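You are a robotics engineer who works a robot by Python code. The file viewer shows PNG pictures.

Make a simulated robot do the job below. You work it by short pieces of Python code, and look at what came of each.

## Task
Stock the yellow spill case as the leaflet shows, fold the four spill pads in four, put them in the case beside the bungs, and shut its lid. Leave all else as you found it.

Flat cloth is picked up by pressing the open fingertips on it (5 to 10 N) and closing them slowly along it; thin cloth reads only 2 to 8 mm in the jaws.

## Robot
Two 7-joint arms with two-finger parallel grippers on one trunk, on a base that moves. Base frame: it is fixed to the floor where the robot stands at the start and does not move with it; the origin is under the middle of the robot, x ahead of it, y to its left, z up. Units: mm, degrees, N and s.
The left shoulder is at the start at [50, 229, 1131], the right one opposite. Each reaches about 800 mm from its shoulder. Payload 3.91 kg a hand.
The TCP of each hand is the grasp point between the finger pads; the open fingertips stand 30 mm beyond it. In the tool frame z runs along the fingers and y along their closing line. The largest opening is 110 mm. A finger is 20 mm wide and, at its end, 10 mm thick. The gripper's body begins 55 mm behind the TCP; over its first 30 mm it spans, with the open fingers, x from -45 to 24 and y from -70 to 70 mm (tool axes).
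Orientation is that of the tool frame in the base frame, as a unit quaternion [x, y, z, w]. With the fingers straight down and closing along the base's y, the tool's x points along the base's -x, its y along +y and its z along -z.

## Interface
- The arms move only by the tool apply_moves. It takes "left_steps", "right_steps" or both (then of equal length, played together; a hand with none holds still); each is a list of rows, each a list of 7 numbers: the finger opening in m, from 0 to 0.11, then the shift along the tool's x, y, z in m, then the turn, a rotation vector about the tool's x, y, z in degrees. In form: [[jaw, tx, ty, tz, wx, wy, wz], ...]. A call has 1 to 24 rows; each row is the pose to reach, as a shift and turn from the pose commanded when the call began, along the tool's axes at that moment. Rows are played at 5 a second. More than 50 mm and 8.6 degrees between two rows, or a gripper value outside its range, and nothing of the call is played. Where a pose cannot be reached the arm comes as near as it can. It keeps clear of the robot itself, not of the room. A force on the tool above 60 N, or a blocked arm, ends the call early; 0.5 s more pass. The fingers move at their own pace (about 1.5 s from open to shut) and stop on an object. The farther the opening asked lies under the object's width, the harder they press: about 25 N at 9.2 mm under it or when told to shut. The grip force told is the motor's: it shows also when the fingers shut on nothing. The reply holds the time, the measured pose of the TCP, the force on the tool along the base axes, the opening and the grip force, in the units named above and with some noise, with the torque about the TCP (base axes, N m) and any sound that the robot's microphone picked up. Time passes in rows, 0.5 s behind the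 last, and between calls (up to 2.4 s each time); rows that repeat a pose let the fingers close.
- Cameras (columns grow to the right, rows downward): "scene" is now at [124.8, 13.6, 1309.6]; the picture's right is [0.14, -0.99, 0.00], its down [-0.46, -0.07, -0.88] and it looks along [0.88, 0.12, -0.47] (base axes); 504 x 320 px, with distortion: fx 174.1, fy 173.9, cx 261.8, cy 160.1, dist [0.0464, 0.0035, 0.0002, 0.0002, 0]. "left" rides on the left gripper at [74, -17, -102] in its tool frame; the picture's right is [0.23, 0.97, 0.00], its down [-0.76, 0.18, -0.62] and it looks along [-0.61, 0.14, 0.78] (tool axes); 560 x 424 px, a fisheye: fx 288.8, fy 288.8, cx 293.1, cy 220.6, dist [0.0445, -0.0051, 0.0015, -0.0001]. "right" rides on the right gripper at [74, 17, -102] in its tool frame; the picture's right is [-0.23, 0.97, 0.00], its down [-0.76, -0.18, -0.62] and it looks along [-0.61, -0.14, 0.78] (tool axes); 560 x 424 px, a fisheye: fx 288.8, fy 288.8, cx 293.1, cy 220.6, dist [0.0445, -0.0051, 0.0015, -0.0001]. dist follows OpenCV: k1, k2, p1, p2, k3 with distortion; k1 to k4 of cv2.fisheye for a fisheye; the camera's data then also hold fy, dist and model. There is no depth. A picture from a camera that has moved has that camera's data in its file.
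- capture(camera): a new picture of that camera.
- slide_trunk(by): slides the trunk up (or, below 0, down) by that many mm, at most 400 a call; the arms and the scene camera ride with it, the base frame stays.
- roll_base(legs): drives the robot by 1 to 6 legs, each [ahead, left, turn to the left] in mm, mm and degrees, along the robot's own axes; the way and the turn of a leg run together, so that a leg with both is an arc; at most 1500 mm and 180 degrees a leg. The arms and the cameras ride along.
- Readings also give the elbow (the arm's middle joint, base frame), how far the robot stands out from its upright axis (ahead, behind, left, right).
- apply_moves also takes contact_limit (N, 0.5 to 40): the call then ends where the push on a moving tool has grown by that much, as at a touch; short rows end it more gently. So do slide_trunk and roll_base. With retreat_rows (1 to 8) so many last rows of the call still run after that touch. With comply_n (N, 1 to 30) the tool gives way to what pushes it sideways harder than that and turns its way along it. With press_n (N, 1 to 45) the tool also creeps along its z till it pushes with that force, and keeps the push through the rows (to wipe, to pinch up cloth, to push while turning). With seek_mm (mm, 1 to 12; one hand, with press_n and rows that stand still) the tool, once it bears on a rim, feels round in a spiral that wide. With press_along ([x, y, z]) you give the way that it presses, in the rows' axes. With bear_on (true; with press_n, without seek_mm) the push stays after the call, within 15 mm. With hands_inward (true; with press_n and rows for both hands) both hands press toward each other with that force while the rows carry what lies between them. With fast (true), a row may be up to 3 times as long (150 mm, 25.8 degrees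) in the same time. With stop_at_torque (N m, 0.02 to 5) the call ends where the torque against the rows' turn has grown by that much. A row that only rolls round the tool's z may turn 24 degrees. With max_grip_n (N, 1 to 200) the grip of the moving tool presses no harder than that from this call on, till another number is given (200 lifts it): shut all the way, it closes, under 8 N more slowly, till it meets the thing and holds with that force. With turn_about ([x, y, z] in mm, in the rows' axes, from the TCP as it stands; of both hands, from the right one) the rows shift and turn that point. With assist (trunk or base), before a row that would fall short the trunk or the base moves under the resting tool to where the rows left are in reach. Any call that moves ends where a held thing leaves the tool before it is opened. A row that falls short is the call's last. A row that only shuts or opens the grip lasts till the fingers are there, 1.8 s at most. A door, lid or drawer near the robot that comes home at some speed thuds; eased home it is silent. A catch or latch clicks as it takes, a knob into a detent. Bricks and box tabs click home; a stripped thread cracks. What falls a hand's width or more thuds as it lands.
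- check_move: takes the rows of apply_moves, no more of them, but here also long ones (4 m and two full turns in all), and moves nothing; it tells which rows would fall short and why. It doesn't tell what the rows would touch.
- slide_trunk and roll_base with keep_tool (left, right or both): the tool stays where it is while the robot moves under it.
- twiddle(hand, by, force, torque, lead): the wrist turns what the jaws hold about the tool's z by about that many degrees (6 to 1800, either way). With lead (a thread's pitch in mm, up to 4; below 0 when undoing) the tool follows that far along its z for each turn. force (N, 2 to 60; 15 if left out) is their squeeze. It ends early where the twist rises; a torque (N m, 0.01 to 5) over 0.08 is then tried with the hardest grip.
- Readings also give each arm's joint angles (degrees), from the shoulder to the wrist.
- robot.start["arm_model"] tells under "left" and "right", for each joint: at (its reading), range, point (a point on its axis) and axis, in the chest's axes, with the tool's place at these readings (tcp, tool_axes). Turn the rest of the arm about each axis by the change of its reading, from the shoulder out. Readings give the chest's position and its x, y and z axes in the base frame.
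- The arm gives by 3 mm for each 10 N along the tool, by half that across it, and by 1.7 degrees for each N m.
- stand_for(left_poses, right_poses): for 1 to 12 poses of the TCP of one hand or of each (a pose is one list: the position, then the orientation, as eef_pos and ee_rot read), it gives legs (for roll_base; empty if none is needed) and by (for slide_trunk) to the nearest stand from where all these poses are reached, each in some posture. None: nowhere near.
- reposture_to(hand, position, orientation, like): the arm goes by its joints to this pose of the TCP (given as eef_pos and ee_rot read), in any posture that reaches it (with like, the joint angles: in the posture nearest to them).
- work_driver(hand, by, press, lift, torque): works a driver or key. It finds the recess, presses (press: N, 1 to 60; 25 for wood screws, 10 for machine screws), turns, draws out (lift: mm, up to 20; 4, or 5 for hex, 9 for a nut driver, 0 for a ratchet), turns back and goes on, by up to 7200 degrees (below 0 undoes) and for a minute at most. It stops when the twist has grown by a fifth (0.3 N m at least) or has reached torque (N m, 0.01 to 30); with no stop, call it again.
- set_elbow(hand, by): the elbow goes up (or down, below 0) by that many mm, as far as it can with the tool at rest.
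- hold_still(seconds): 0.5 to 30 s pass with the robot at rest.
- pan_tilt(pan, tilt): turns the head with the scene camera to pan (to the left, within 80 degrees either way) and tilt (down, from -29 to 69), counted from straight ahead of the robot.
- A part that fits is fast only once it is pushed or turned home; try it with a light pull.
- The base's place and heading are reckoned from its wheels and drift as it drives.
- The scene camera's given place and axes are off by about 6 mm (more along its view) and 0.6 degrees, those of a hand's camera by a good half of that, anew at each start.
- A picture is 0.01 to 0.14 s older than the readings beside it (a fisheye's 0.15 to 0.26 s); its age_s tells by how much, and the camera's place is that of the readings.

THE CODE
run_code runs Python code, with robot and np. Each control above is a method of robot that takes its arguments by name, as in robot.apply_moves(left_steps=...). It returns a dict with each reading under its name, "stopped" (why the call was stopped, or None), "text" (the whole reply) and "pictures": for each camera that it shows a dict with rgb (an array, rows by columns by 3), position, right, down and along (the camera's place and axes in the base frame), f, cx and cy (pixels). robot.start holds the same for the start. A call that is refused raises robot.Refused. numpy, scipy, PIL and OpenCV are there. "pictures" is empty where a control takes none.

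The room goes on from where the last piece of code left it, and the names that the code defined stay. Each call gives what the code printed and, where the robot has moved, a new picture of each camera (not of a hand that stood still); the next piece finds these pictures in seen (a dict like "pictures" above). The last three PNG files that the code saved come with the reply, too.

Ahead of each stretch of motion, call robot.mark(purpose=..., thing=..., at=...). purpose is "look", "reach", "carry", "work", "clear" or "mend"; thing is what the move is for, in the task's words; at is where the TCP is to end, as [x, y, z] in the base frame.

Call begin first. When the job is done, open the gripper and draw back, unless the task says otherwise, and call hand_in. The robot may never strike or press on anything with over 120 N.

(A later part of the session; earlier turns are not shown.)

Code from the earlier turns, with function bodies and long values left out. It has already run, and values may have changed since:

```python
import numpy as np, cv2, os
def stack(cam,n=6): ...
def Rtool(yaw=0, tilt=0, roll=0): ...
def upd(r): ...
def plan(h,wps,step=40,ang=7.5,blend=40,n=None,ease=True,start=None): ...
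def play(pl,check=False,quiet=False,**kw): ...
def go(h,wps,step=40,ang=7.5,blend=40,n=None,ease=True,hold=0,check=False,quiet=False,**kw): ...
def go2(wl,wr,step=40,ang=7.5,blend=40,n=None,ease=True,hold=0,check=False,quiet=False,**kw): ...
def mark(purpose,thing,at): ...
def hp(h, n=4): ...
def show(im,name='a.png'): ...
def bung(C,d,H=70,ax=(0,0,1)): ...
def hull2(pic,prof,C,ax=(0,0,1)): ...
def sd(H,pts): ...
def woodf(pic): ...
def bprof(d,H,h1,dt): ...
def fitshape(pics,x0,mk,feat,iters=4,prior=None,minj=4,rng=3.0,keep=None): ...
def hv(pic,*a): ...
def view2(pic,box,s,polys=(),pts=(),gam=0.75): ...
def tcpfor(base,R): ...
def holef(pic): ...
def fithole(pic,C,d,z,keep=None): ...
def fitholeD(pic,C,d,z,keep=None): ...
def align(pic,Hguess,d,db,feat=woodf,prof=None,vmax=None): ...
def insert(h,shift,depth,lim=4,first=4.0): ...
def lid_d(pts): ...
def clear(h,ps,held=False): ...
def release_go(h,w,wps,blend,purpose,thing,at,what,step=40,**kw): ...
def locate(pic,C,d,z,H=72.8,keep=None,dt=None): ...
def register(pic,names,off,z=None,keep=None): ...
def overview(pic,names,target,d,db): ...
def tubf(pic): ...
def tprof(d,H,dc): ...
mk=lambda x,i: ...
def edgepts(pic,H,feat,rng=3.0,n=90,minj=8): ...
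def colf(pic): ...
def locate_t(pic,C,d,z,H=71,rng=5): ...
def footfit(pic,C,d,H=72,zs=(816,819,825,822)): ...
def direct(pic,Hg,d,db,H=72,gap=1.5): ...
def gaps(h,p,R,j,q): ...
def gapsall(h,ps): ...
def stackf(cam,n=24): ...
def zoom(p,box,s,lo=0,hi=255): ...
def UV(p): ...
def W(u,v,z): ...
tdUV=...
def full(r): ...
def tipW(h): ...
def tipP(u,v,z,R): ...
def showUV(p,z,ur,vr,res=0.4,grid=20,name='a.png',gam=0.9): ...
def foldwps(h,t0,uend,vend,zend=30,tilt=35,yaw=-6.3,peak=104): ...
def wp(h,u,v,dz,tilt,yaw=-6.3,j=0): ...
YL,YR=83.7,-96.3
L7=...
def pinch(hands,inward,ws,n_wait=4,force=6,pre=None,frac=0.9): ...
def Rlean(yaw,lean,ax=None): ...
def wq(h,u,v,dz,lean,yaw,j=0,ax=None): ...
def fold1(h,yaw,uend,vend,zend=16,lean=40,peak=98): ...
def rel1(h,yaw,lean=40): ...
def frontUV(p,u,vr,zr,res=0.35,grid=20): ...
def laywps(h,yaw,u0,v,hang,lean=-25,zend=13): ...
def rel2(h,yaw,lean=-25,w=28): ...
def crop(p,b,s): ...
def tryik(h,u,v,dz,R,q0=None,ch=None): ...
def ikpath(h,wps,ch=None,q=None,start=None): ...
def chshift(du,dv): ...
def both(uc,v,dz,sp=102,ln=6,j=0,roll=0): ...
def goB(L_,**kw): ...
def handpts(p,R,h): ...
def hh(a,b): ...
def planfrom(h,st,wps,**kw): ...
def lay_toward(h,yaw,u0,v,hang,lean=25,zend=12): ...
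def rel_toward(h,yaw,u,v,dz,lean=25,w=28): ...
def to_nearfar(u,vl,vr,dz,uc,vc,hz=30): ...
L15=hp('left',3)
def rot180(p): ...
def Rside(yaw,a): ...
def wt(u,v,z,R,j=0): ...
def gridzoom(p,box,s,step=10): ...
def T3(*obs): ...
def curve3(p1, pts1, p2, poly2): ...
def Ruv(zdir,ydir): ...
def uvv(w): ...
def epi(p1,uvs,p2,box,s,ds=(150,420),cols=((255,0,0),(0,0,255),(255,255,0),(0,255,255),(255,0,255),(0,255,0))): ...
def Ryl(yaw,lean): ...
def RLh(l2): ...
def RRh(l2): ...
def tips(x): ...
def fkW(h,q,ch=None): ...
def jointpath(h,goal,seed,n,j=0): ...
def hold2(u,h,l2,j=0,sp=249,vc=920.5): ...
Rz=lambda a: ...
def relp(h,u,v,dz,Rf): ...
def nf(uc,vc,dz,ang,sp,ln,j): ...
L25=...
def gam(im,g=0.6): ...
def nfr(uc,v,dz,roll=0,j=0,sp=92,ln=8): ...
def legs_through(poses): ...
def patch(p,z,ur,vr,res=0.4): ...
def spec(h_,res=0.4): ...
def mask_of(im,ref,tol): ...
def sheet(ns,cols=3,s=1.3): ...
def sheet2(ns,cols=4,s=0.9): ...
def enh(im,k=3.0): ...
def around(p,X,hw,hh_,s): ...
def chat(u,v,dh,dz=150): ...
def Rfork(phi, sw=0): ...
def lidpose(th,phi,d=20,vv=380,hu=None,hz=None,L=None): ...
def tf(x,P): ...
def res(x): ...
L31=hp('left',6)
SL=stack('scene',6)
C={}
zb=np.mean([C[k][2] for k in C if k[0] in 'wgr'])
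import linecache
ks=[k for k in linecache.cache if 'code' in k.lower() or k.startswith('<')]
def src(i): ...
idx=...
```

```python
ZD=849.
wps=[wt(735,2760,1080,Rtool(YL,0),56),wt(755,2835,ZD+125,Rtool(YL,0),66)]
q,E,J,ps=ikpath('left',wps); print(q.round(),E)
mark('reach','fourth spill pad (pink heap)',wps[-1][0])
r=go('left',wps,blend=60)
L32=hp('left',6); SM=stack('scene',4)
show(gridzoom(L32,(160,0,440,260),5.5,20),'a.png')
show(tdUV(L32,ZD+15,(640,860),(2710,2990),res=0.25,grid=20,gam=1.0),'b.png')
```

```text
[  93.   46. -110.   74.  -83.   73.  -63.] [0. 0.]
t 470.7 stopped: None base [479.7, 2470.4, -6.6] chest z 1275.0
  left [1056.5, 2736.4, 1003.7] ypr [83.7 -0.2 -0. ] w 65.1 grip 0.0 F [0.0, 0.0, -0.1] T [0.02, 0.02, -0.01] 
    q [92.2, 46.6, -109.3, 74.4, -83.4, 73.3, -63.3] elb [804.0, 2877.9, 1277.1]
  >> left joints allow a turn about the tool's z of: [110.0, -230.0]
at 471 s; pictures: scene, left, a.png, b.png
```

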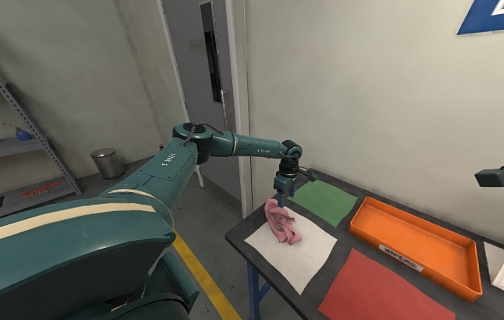

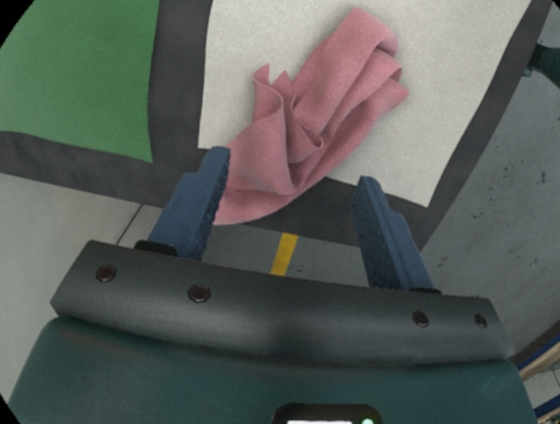

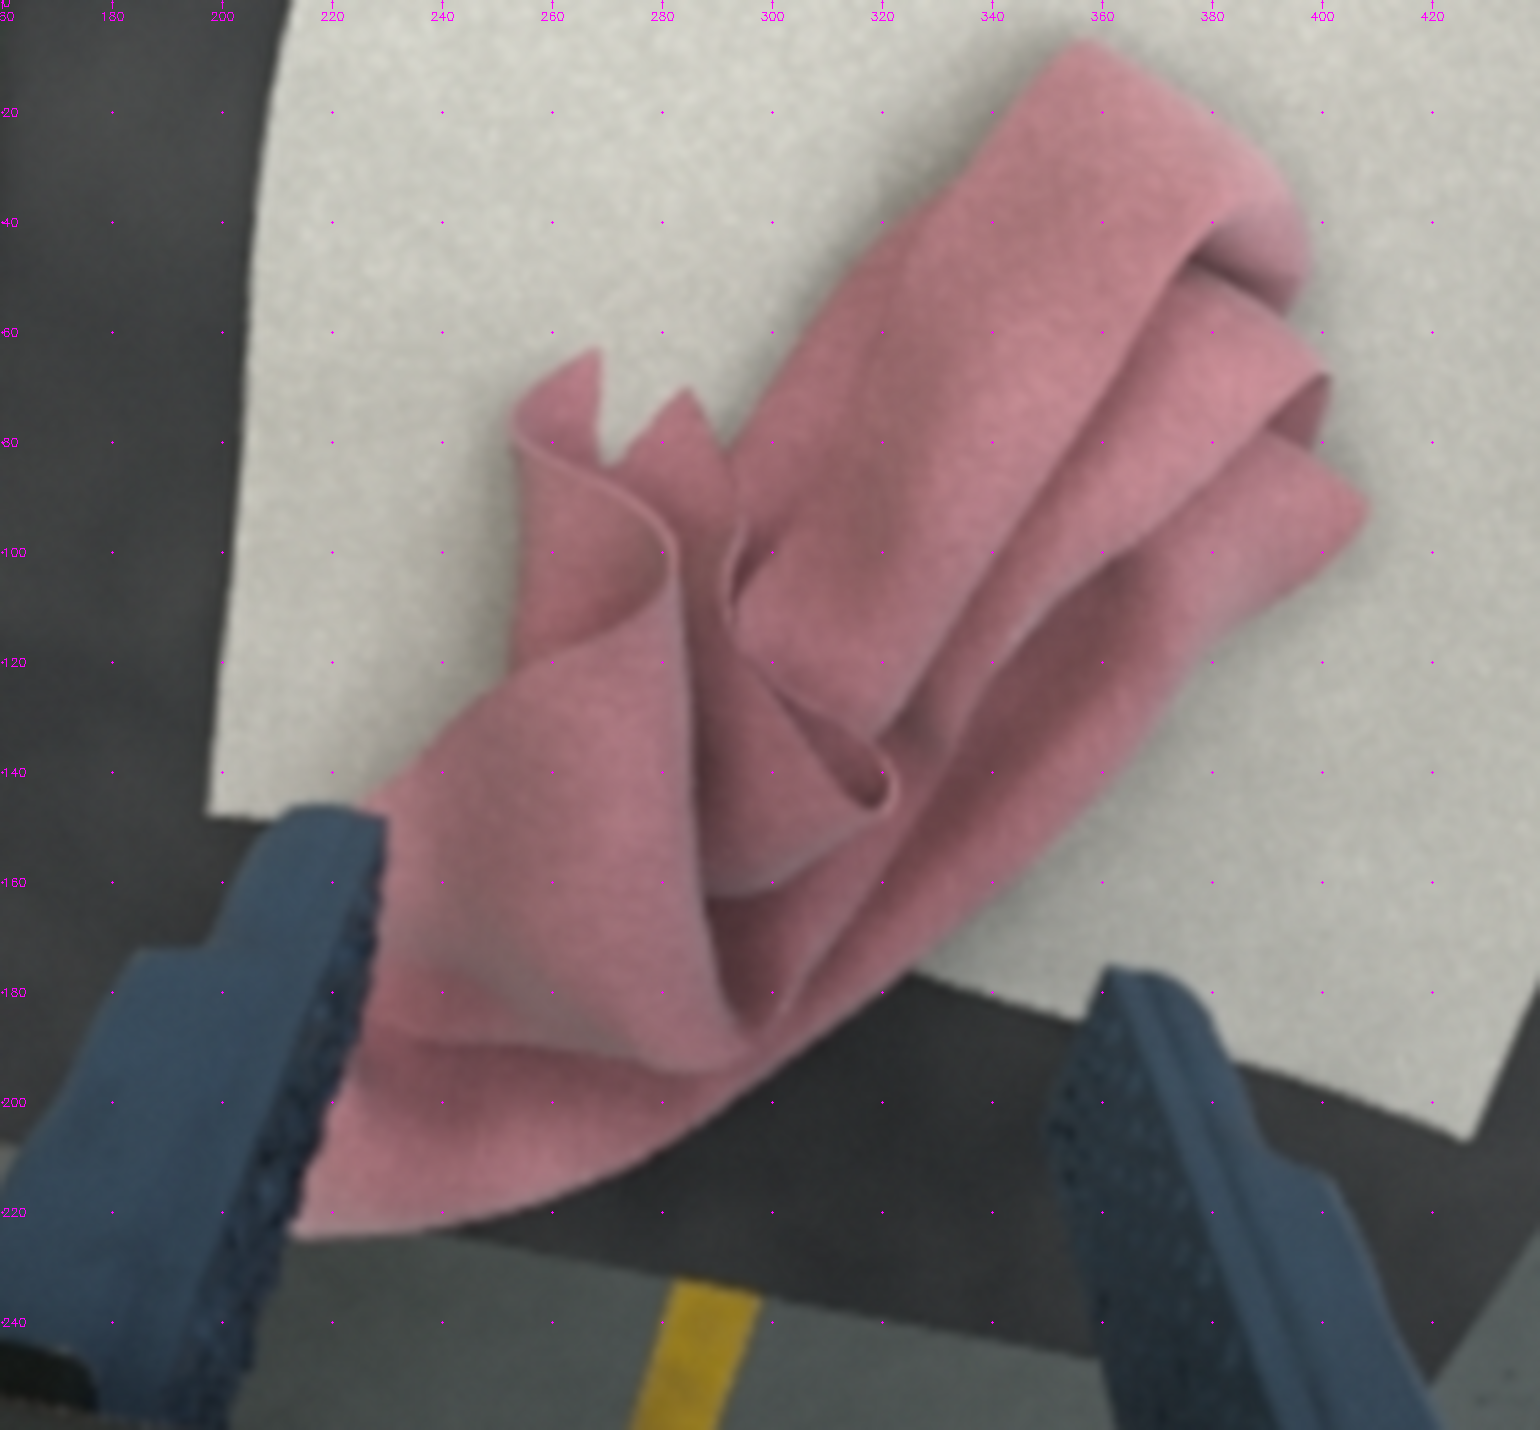

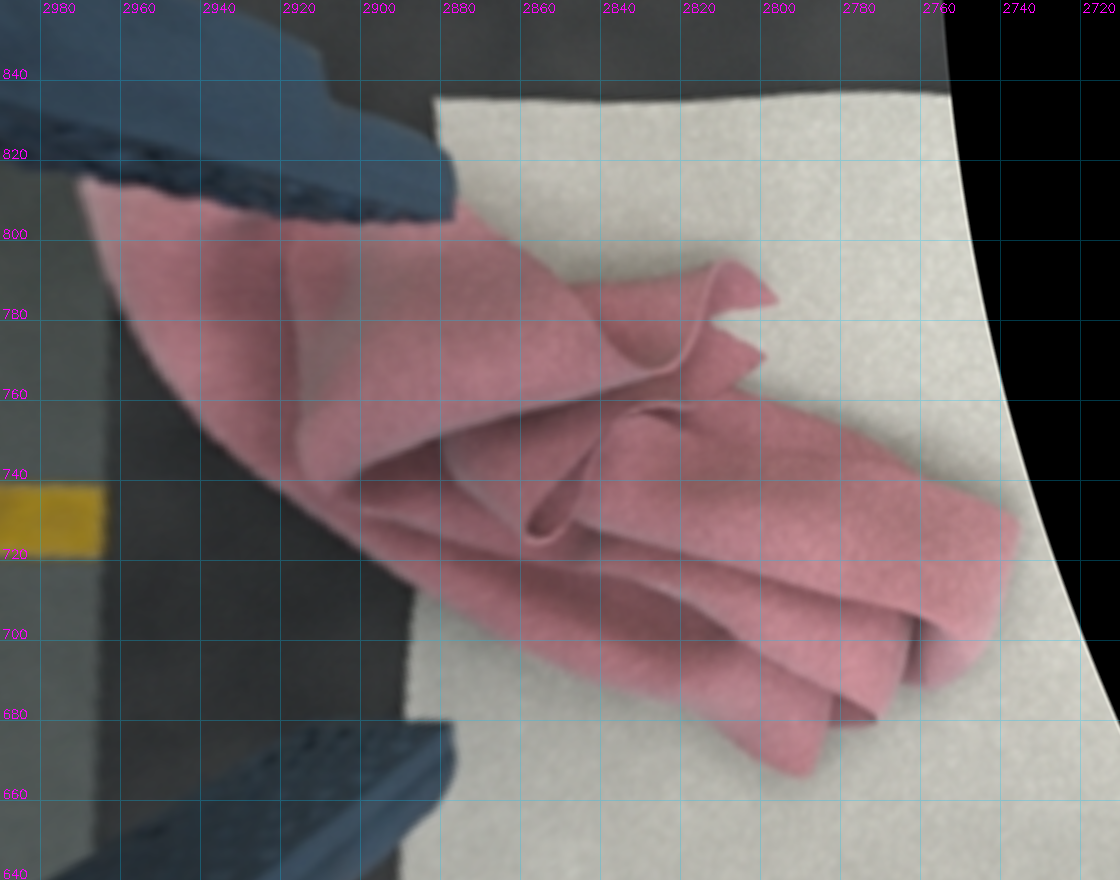

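```python
print('A tip');A_=T3((L32,(268.3,62.8)),(L31,(222.7,166.8)))
print('white BL');T3((L32,(197.2,147.8)),(L31,(191.5,204.7)))
print('white FL');T3((L32,(427,207)),(L31,(320.7,233)))
print('heap tip');T3((L32,(357,6.5)),(L31,(262.5,141.5)))
print('c1');T3((L32,(408.3,92)),(L31,(293,178)))
SMf=stackf('scene',16)
im=epi(L32,[(268.3,62.8),(252,77),(284.5,70),(282.5,101)],SMf,(270,200,310,240),26,ds=(200,280))
show(im,'a.png')
im=epi(L32,[(268.3,62.8),(252,77)],L31,(205,155,240,185),30,ds=(200,280)); show(im,'b.png')
```

```text
A tip
[ 783.9 2795.7  862.6] [1.1, 0.5]
white BL
[ 832.4 2876.7  873.9] [0.7, 0.3]
white FL
[ 585.8 2901.2  856.7] [1.6, 1.0]
heap tip
[ 727.5 2736.   866.6] [2.8, 1.4]
c1
[ 666.6 2788.7  867.8] [1.4, 0.8]
at 471 s; pictures: a.png, b.png
```

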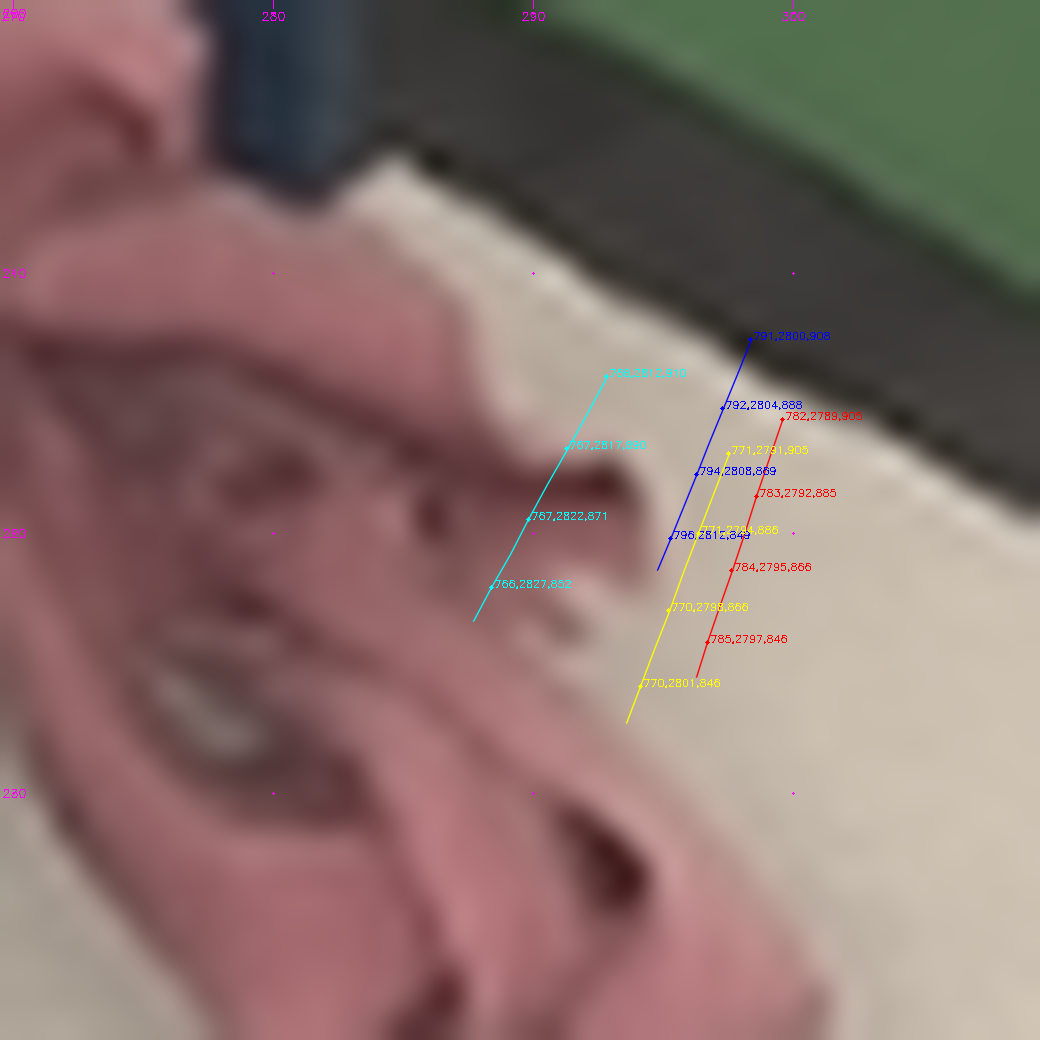

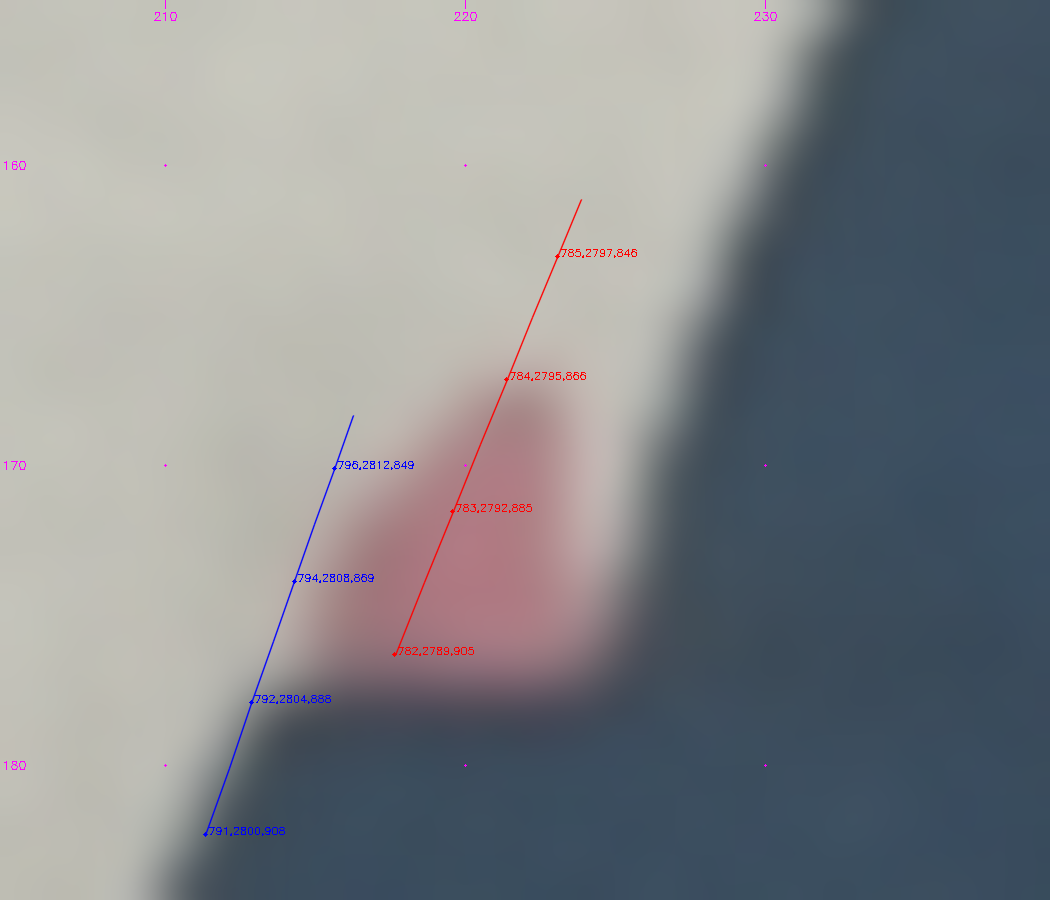

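```python
wps=[wt(778,2806,925,Rtool(YL,0),42),wt(783,2802,897,Rtool(YL,0),36)]
mark('reach','fourth spill pad (pink heap)',W(783,2805,888))
r=go('left',wps,step=30,blend=20)
L33=hp('left',6)
show(gridzoom(L33,(180,20,440,250),6,20),'a.png')
print(tipW('left'))
```

```text
t 472.0 stopped: None base [479.7, 2470.4, -6.6] chest z 1275.0
  left [1081.0, 2701.0, 927.4] ypr [83.5  0.1 -0.2] w 35.6 grip 0.1 F [-0.3, -0.2, -0.3] T [0.06, -0.02, -0.01] 
    q [82.3, 35.2, -108.8, 59.8, -83.8, 66.6, -65.4] elb [833.2, 2826.0, 1233.0]
  >> left joints allow a turn about the tool's z of: [100.0, -240.0]
[ 783.1 2802.   897.4]
at 472 s; pictures: scene, left, a.png
```

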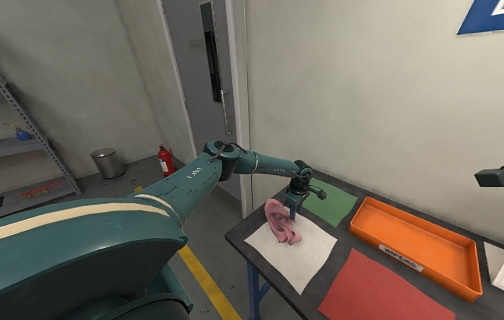

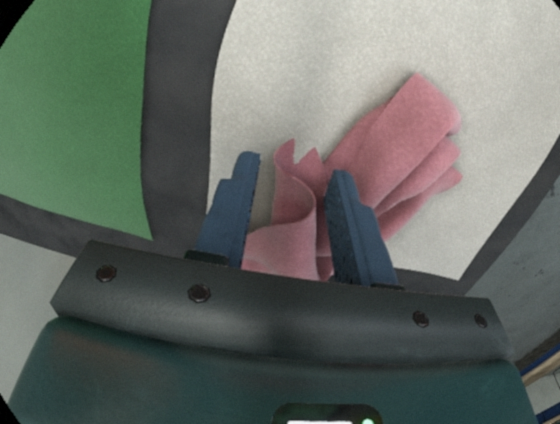

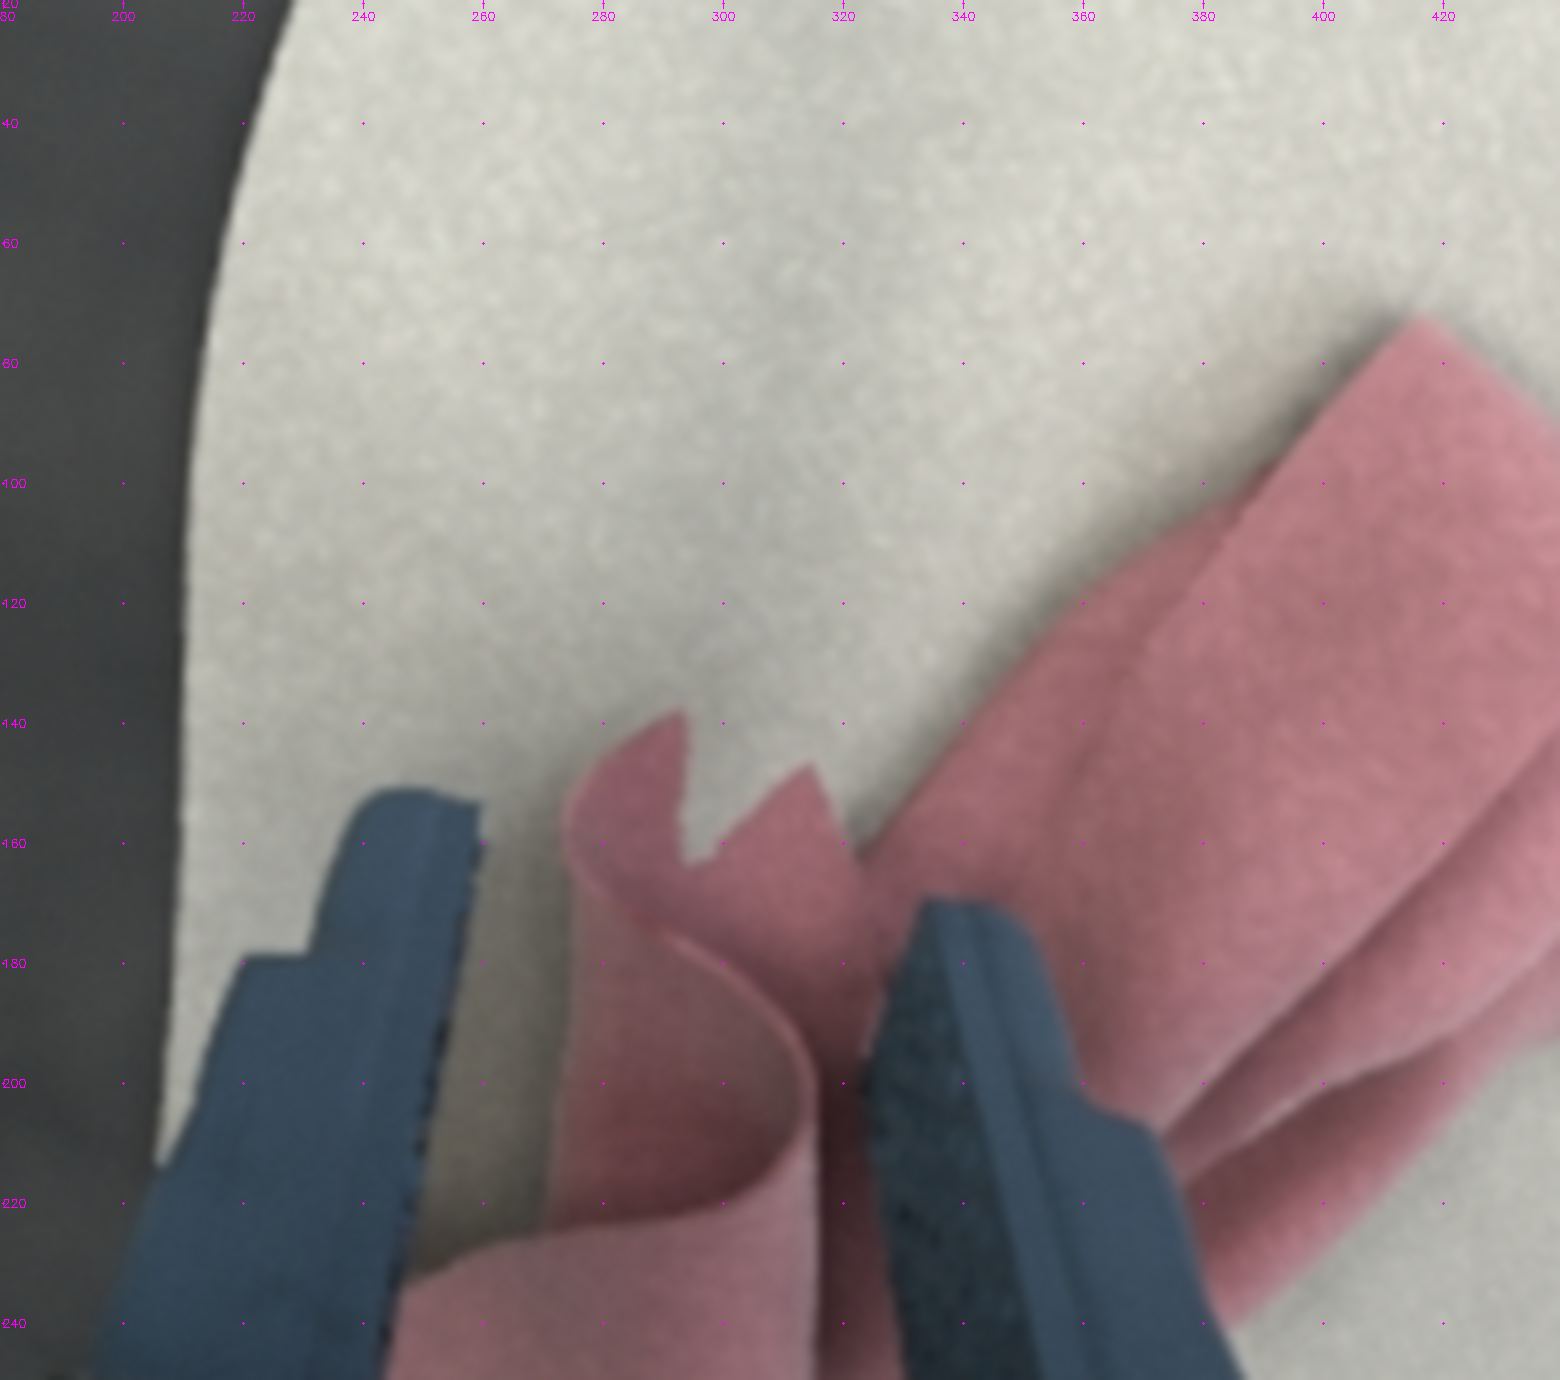

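```python
print('A tip');A_=T3((L32,(268.3,62.8)),(L33,(293.3,137.3)))
print('B tip');B_=T3((L32,(284.5,70)),(L33,(314.5,146.3)))
print('curl');T3((L32,(252,77)),(L33,(273.3,158)))
print('ridge');T3((L32,(282.5,101)),(L33,(315.5,203)))
print('white FL');T3((L32,(427,207)),(L33,(459,281)))
print('green FL');T3((L32,(152.5,163)),(L33,(153,240.5)))
print('heap tip');T3((L32,(357,6.5)),(L33,(416.5,71.5)))
def grain(p,box):
    g=np.log(p['rgb'][box[1]:box[3],box[0]:box[2]].astype(np.float32).mean(2)+1); b=cv2.GaussianBlur(g,(0,0),0.8)-cv2.GaussianBlur(g,(0,0),2.5); return round(float(b[4:-4,4:-4].std()*100),2)
print('white towel',grain(L33,(250,40,340,120)),'green towel',grain(L33,(70,80,135,170)),'pink',grain(L33,(385,110,420,150)),grain(L33,(352,140,385,172)))
print('white pad',grain(L7,(290,30,380,120)),'grey pad',grain(L15,(265,150,330,220)),'cream',grain(L25,(265,160,325,230)))
def patch(p,box): 
    g=p['rgb'][box[1]:box[3],box[0]:box[2]].astype(np.float32).mean(2); g=g/cv2.GaussianBlur(g,(0,0),5); return cv2.resize(np.clip(128+(g-1)*2500,0,255).astype(np.uint8),(420,420),interpolation=cv2.INTER_CUBIC)
show(np.vstack([np.hstack([patch(L33,(260,50,330,120)),patch(L33,(70,90,140,160)),patch(L33,(365,95,435,165))]),np.hstack([patch(L7,(290,30,360,100)),patch(L15,(260,150,330,220)),patch(L25,(260,150,330,220))])]),'a.png')
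```

```text
A tip
[ 785.3 2797.1  852.1] [0.1, 0.1]
B tip
[ 770.6 2800.2  852.2] [0.2, 0.3]
curl
[ 795.5 2809.6  862.2] [0.1, 0.1]
ridge
[ 767.7 2816.7  893. ] [0.1, 0.1]
white FL
[ 588.9 2897.8  859. ] [0.4, 0.4]
green FL
[ 885.6 2911.5  854.6] [0.0, 0.0]
heap tip
[ 728.8 2734.7  864.3] [0.6, 0.8]
white towel 0.85 green towel 0.66 pink 0.93 1.13
white pad 0.91 grey pad 0.93 cream 0.79
at 472 s; pictures: a.png
```

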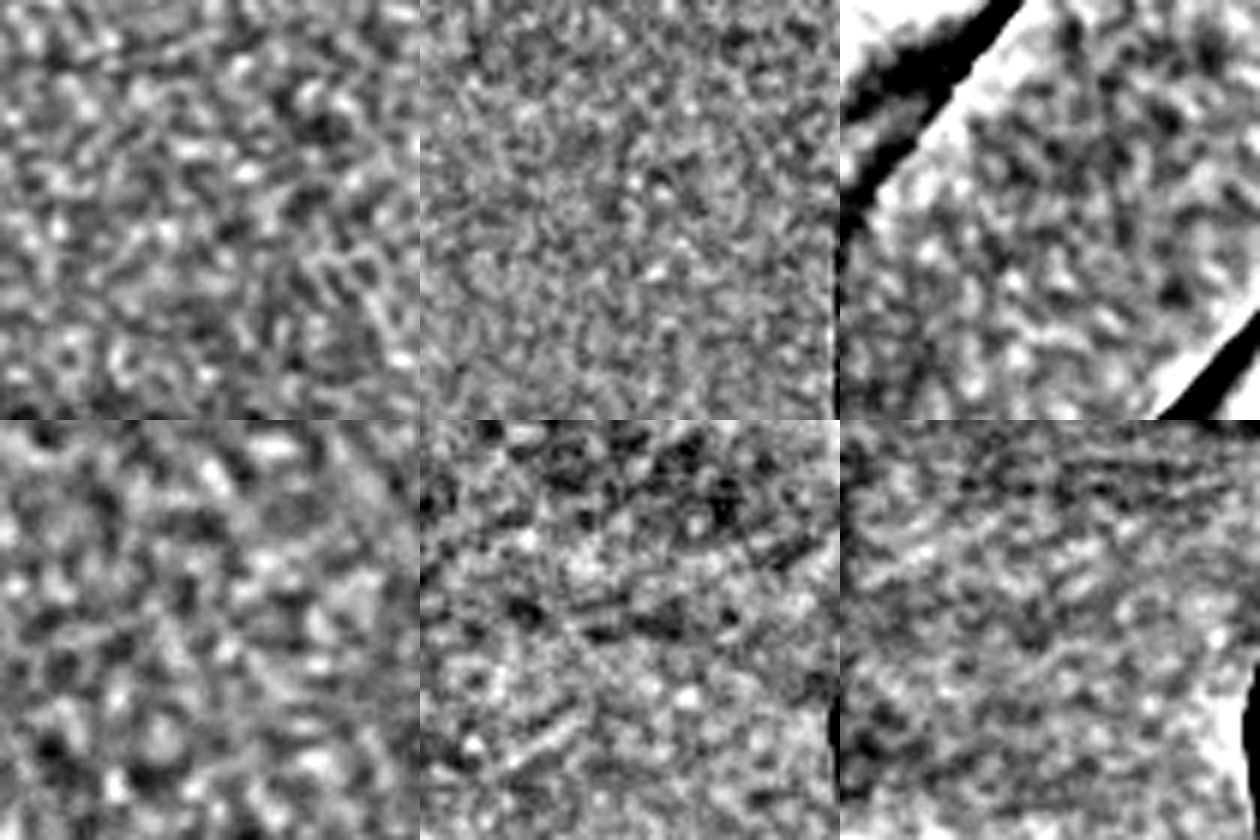

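```python
Ra=Rtool(YL,0)
mark('reach','fourth spill pad (pink heap)',W(783,2815,895))
ps=plan('left',[wt(782,2808,884,Ra,42),wt(783,2815,865,Ra,42)],step=14,blend=8)
pc=wt(785,2815,865,Ra)
ps+=[(pc[0],Ra,30),(pc[0],Ra,18),(pc[0],Ra,8),(pc[0],Ra,0),(pc[0],Ra,0),(pc[0],Ra,0)]
r=play({'left':ps})
L34=hp('left',3); show(gridzoom(L34,(180,60,440,270),5,20),'a.png')
```

```text
t 474.9 stopped: None base [479.7, 2470.4, -6.6] chest z 1275.0
  left [1084.7, 2714.1, 894.8] ypr [83.8 -0.   0.2] w 8.8 grip 20.5 F [-0.2, -0.4, -0.2] T [0.07, 0.0, -0.01] 
    q [78.0, 33.2, -108.2, 52.9, -82.9, 64.4, -69.9] elb [833.0, 2815.9, 1212.9]
  >> left joints allow a turn about the tool's z of: [100.0, -240.0]
at 475 s; pictures: scene, left, a.png
```

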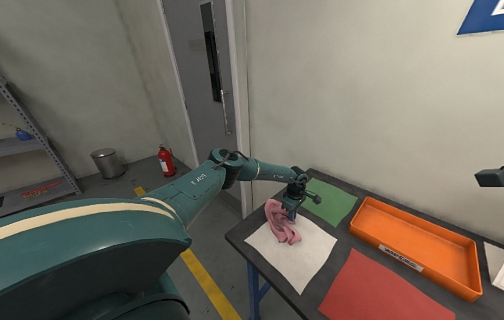

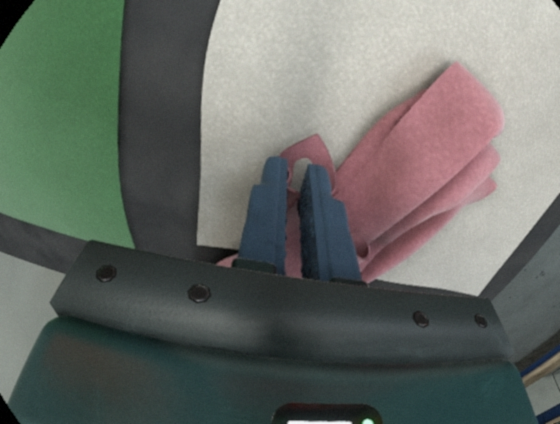

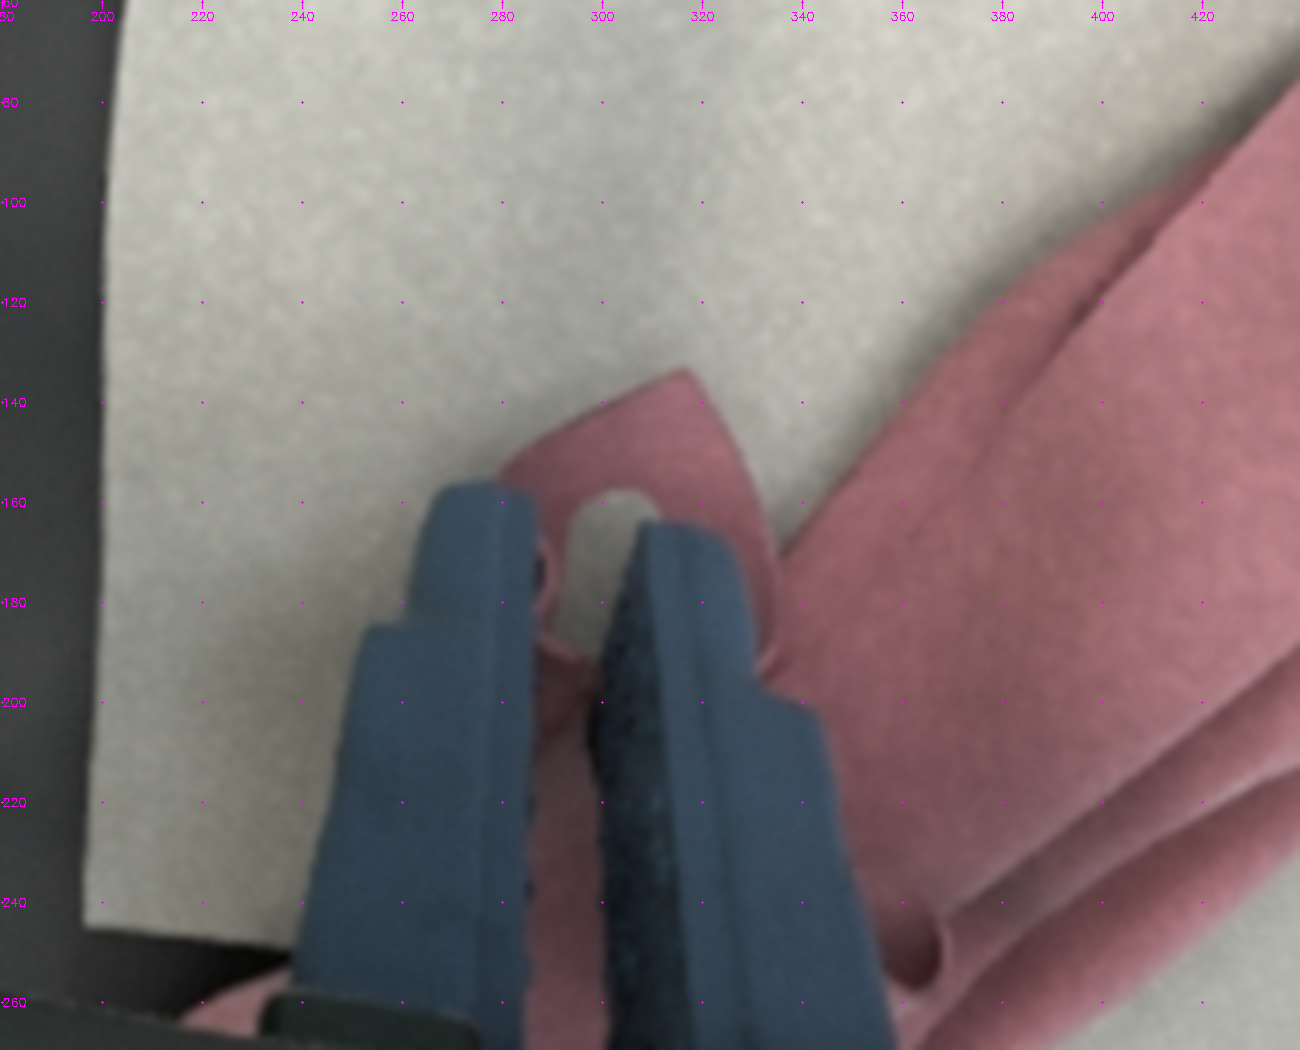

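```python
wps=[wt(778,2820,950,Ra),wt(755,2825,1120,Rlean(YL,10)),wt(735,2820,1305,Rlean(YL,25))]
q,E,J,ps=ikpath('left',wps); print(q.round(),E)
mark('carry','fourth spill pad (pink heap)',wps[-1][0])
r=go('left',wps,step=30)
_=stack('scene',8); SN=stack('scene',6); L35=hp('left',3)
show(gridzoom(SN,(215,90,375,300),6,10),'a.png'); print(tipW('left'))
```

```text
[125.  56. -95.  92. -85.  93. -54.] [0. 0.]
t 478.5 stopped: None base [479.7, 2470.4, -6.6] chest z 1275.2
  left [1022.2, 2725.2, 1332.7] ypr [ 84.    0.1 -24.9] w 9.0 grip 21.5 F [-0.1, -0.4, -0.8] T [0.08, 0.0, 0.01] 
    q [125.4, 55.7, -96.0, 92.0, -84.3, 92.6, -53.5] elb [739.0, 2919.0, 1384.0]
  >> left joints allow a turn about the tool's z of: [110.0, -220.0]
[ 734.6 2819.7 1305.5]
at 481 s; pictures: scene, left, a.png
```

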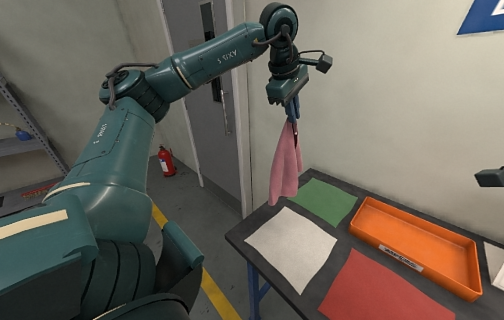

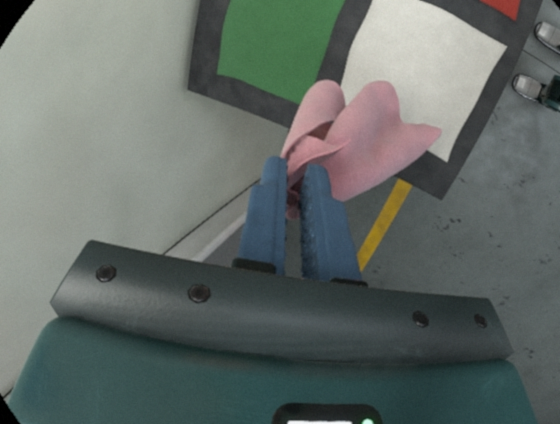

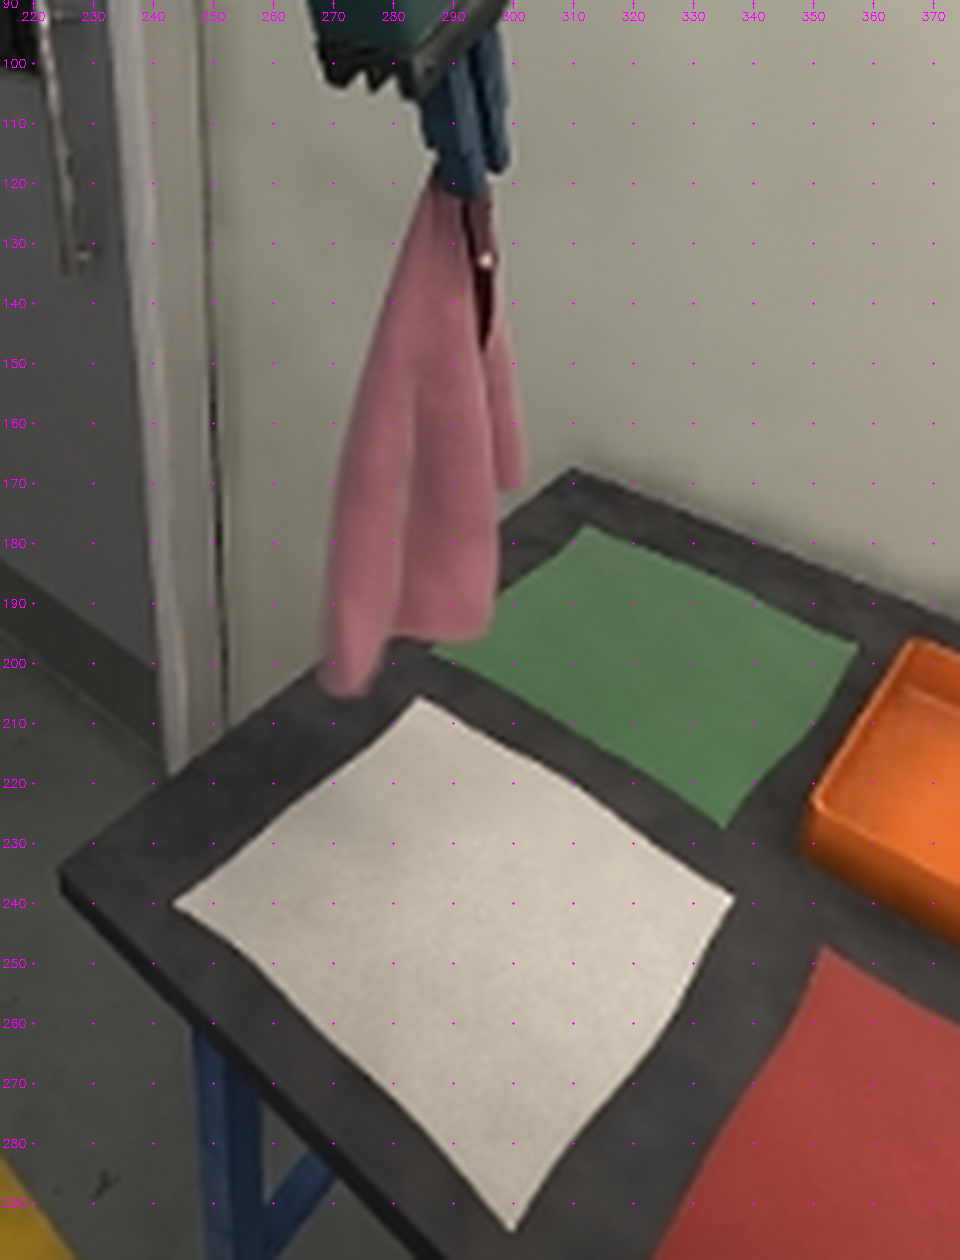

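```python
L35=hp('left',8); SN=stackf('scene',12)
im=epi(L35,[(441,131),(378,81),(325,80),(345,200),(402,123)],SN,(250,110,320,220),11,ds=(250,520))
show(im,'a.png'); show(gridzoom(L35,(250,60,460,240),7,20),'b.png')
```

```text
at 482 s; pictures: a.png, b.png
```

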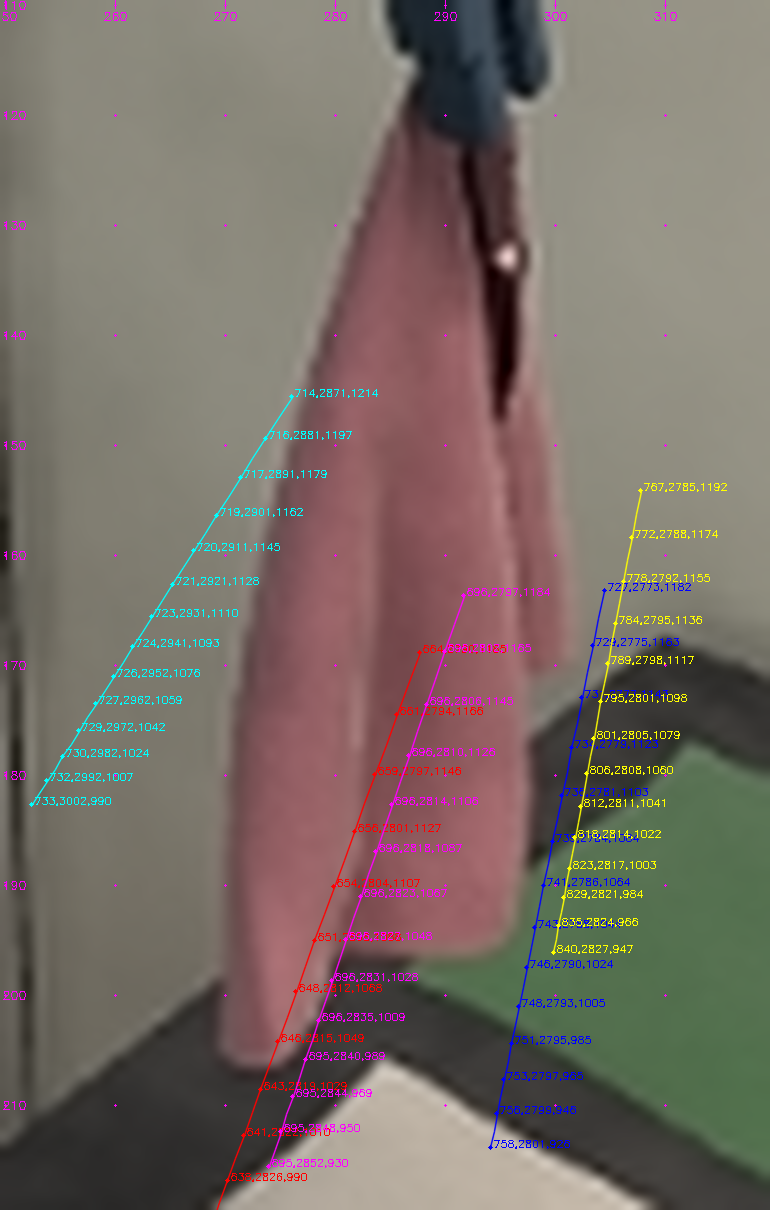

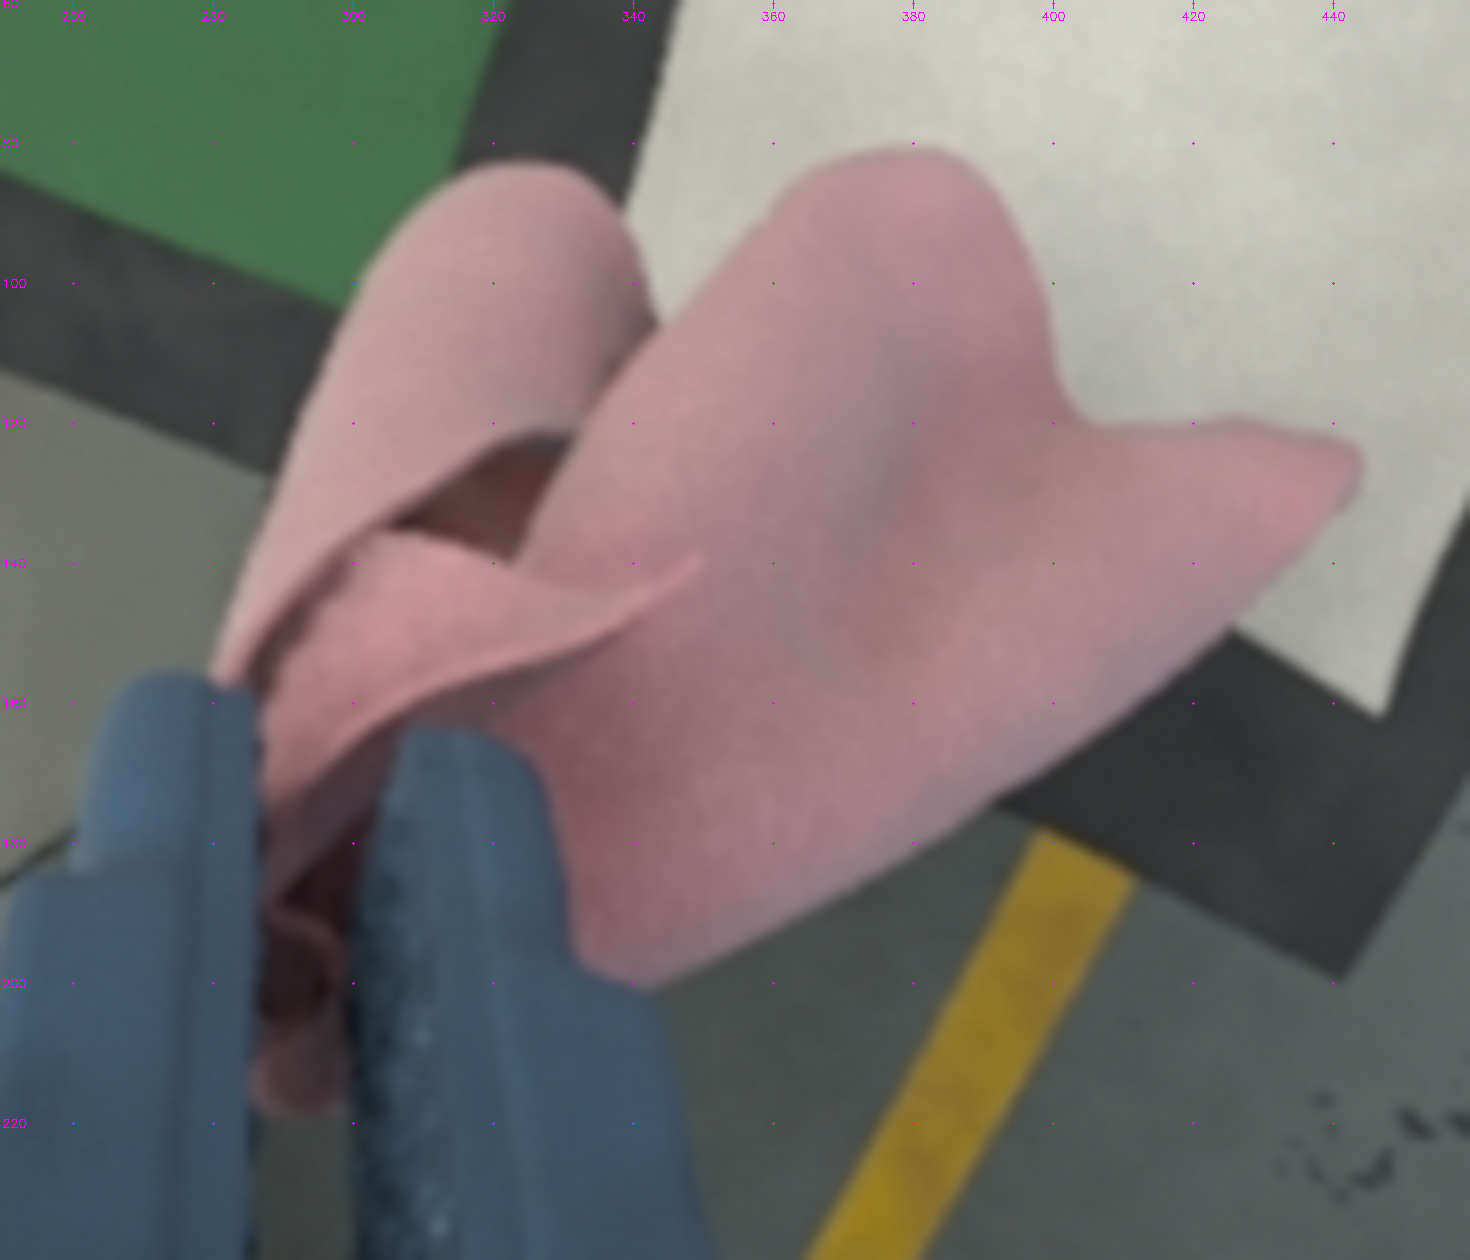

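```python
wl=[wt(700,2700,1325,Rlean(YL,12)),wt(660,2580,1345,Rside(YL,-15))]; wr=[wt(665,2400,1085,Rside(YR,72),44)]
for h,w_ in (('left',wl),('right',wr)):
    q,E,J,ps=ikpath(h,w_); print(np.round(q),E)
mark('reach','fourth spill pad (pink heap)',wr[-1][0])
r=upd(robot.pan_tilt(pan=0,tilt=34))
r=go2(wl,wr,step=26,ang=7)
_=stack('scene',12)
SO=stackf('scene',6); L36=hp('left',3); R62=hp('right',4)
show(gridzoom(SO,(170,70,320,250),6),'a.png'); show(gridzoom(R62,(150,0,420,220),5,20),'b.png'); show(gridzoom(L36,(180,0,460,260),4,20),'c.png')
```

```text
[124.  27. -88.  78. -55. 100. -30.] [0. 0.]
[ 73.  59. -89.  97. -24.  50. -92.] [0. 0.]
t 486.6 stopped: None base [479.7, 2470.4, -6.6] chest z 1274.8
  left [935.4, 2501.0, 1374.2] ypr [ 83.5 -14.8   0.1] w 8.8 grip 20.1 F [-0.2, -0.5, -0.5] T [0.07, 0.01, 0.0] 
    q [124.3, 26.7, -88.6, 77.7, -53.9, 99.5, -30.8] elb [802.9, 2786.9, 1437.0]
  right [917.4, 2285.1, 1094.1] ypr [-96.5 -72.   -0.1] w 42.5 grip 0.2 F [-0.3, 0.3, -0.9] T [0.14, 0.08, -0.08] 
    q [72.1, 59.0, -88.3, 96.9, -24.2, 49.6, -91.1] elb [639.9, 1966.0, 1220.9]
  >> left joints allow a turn about the tool's z of: [150.0, -230.0]
  >> right joints allow a turn about the tool's z of: [300.0, -90.0]
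at 491 s; pictures: scene, right, left, a.png, b.png, c.png
```

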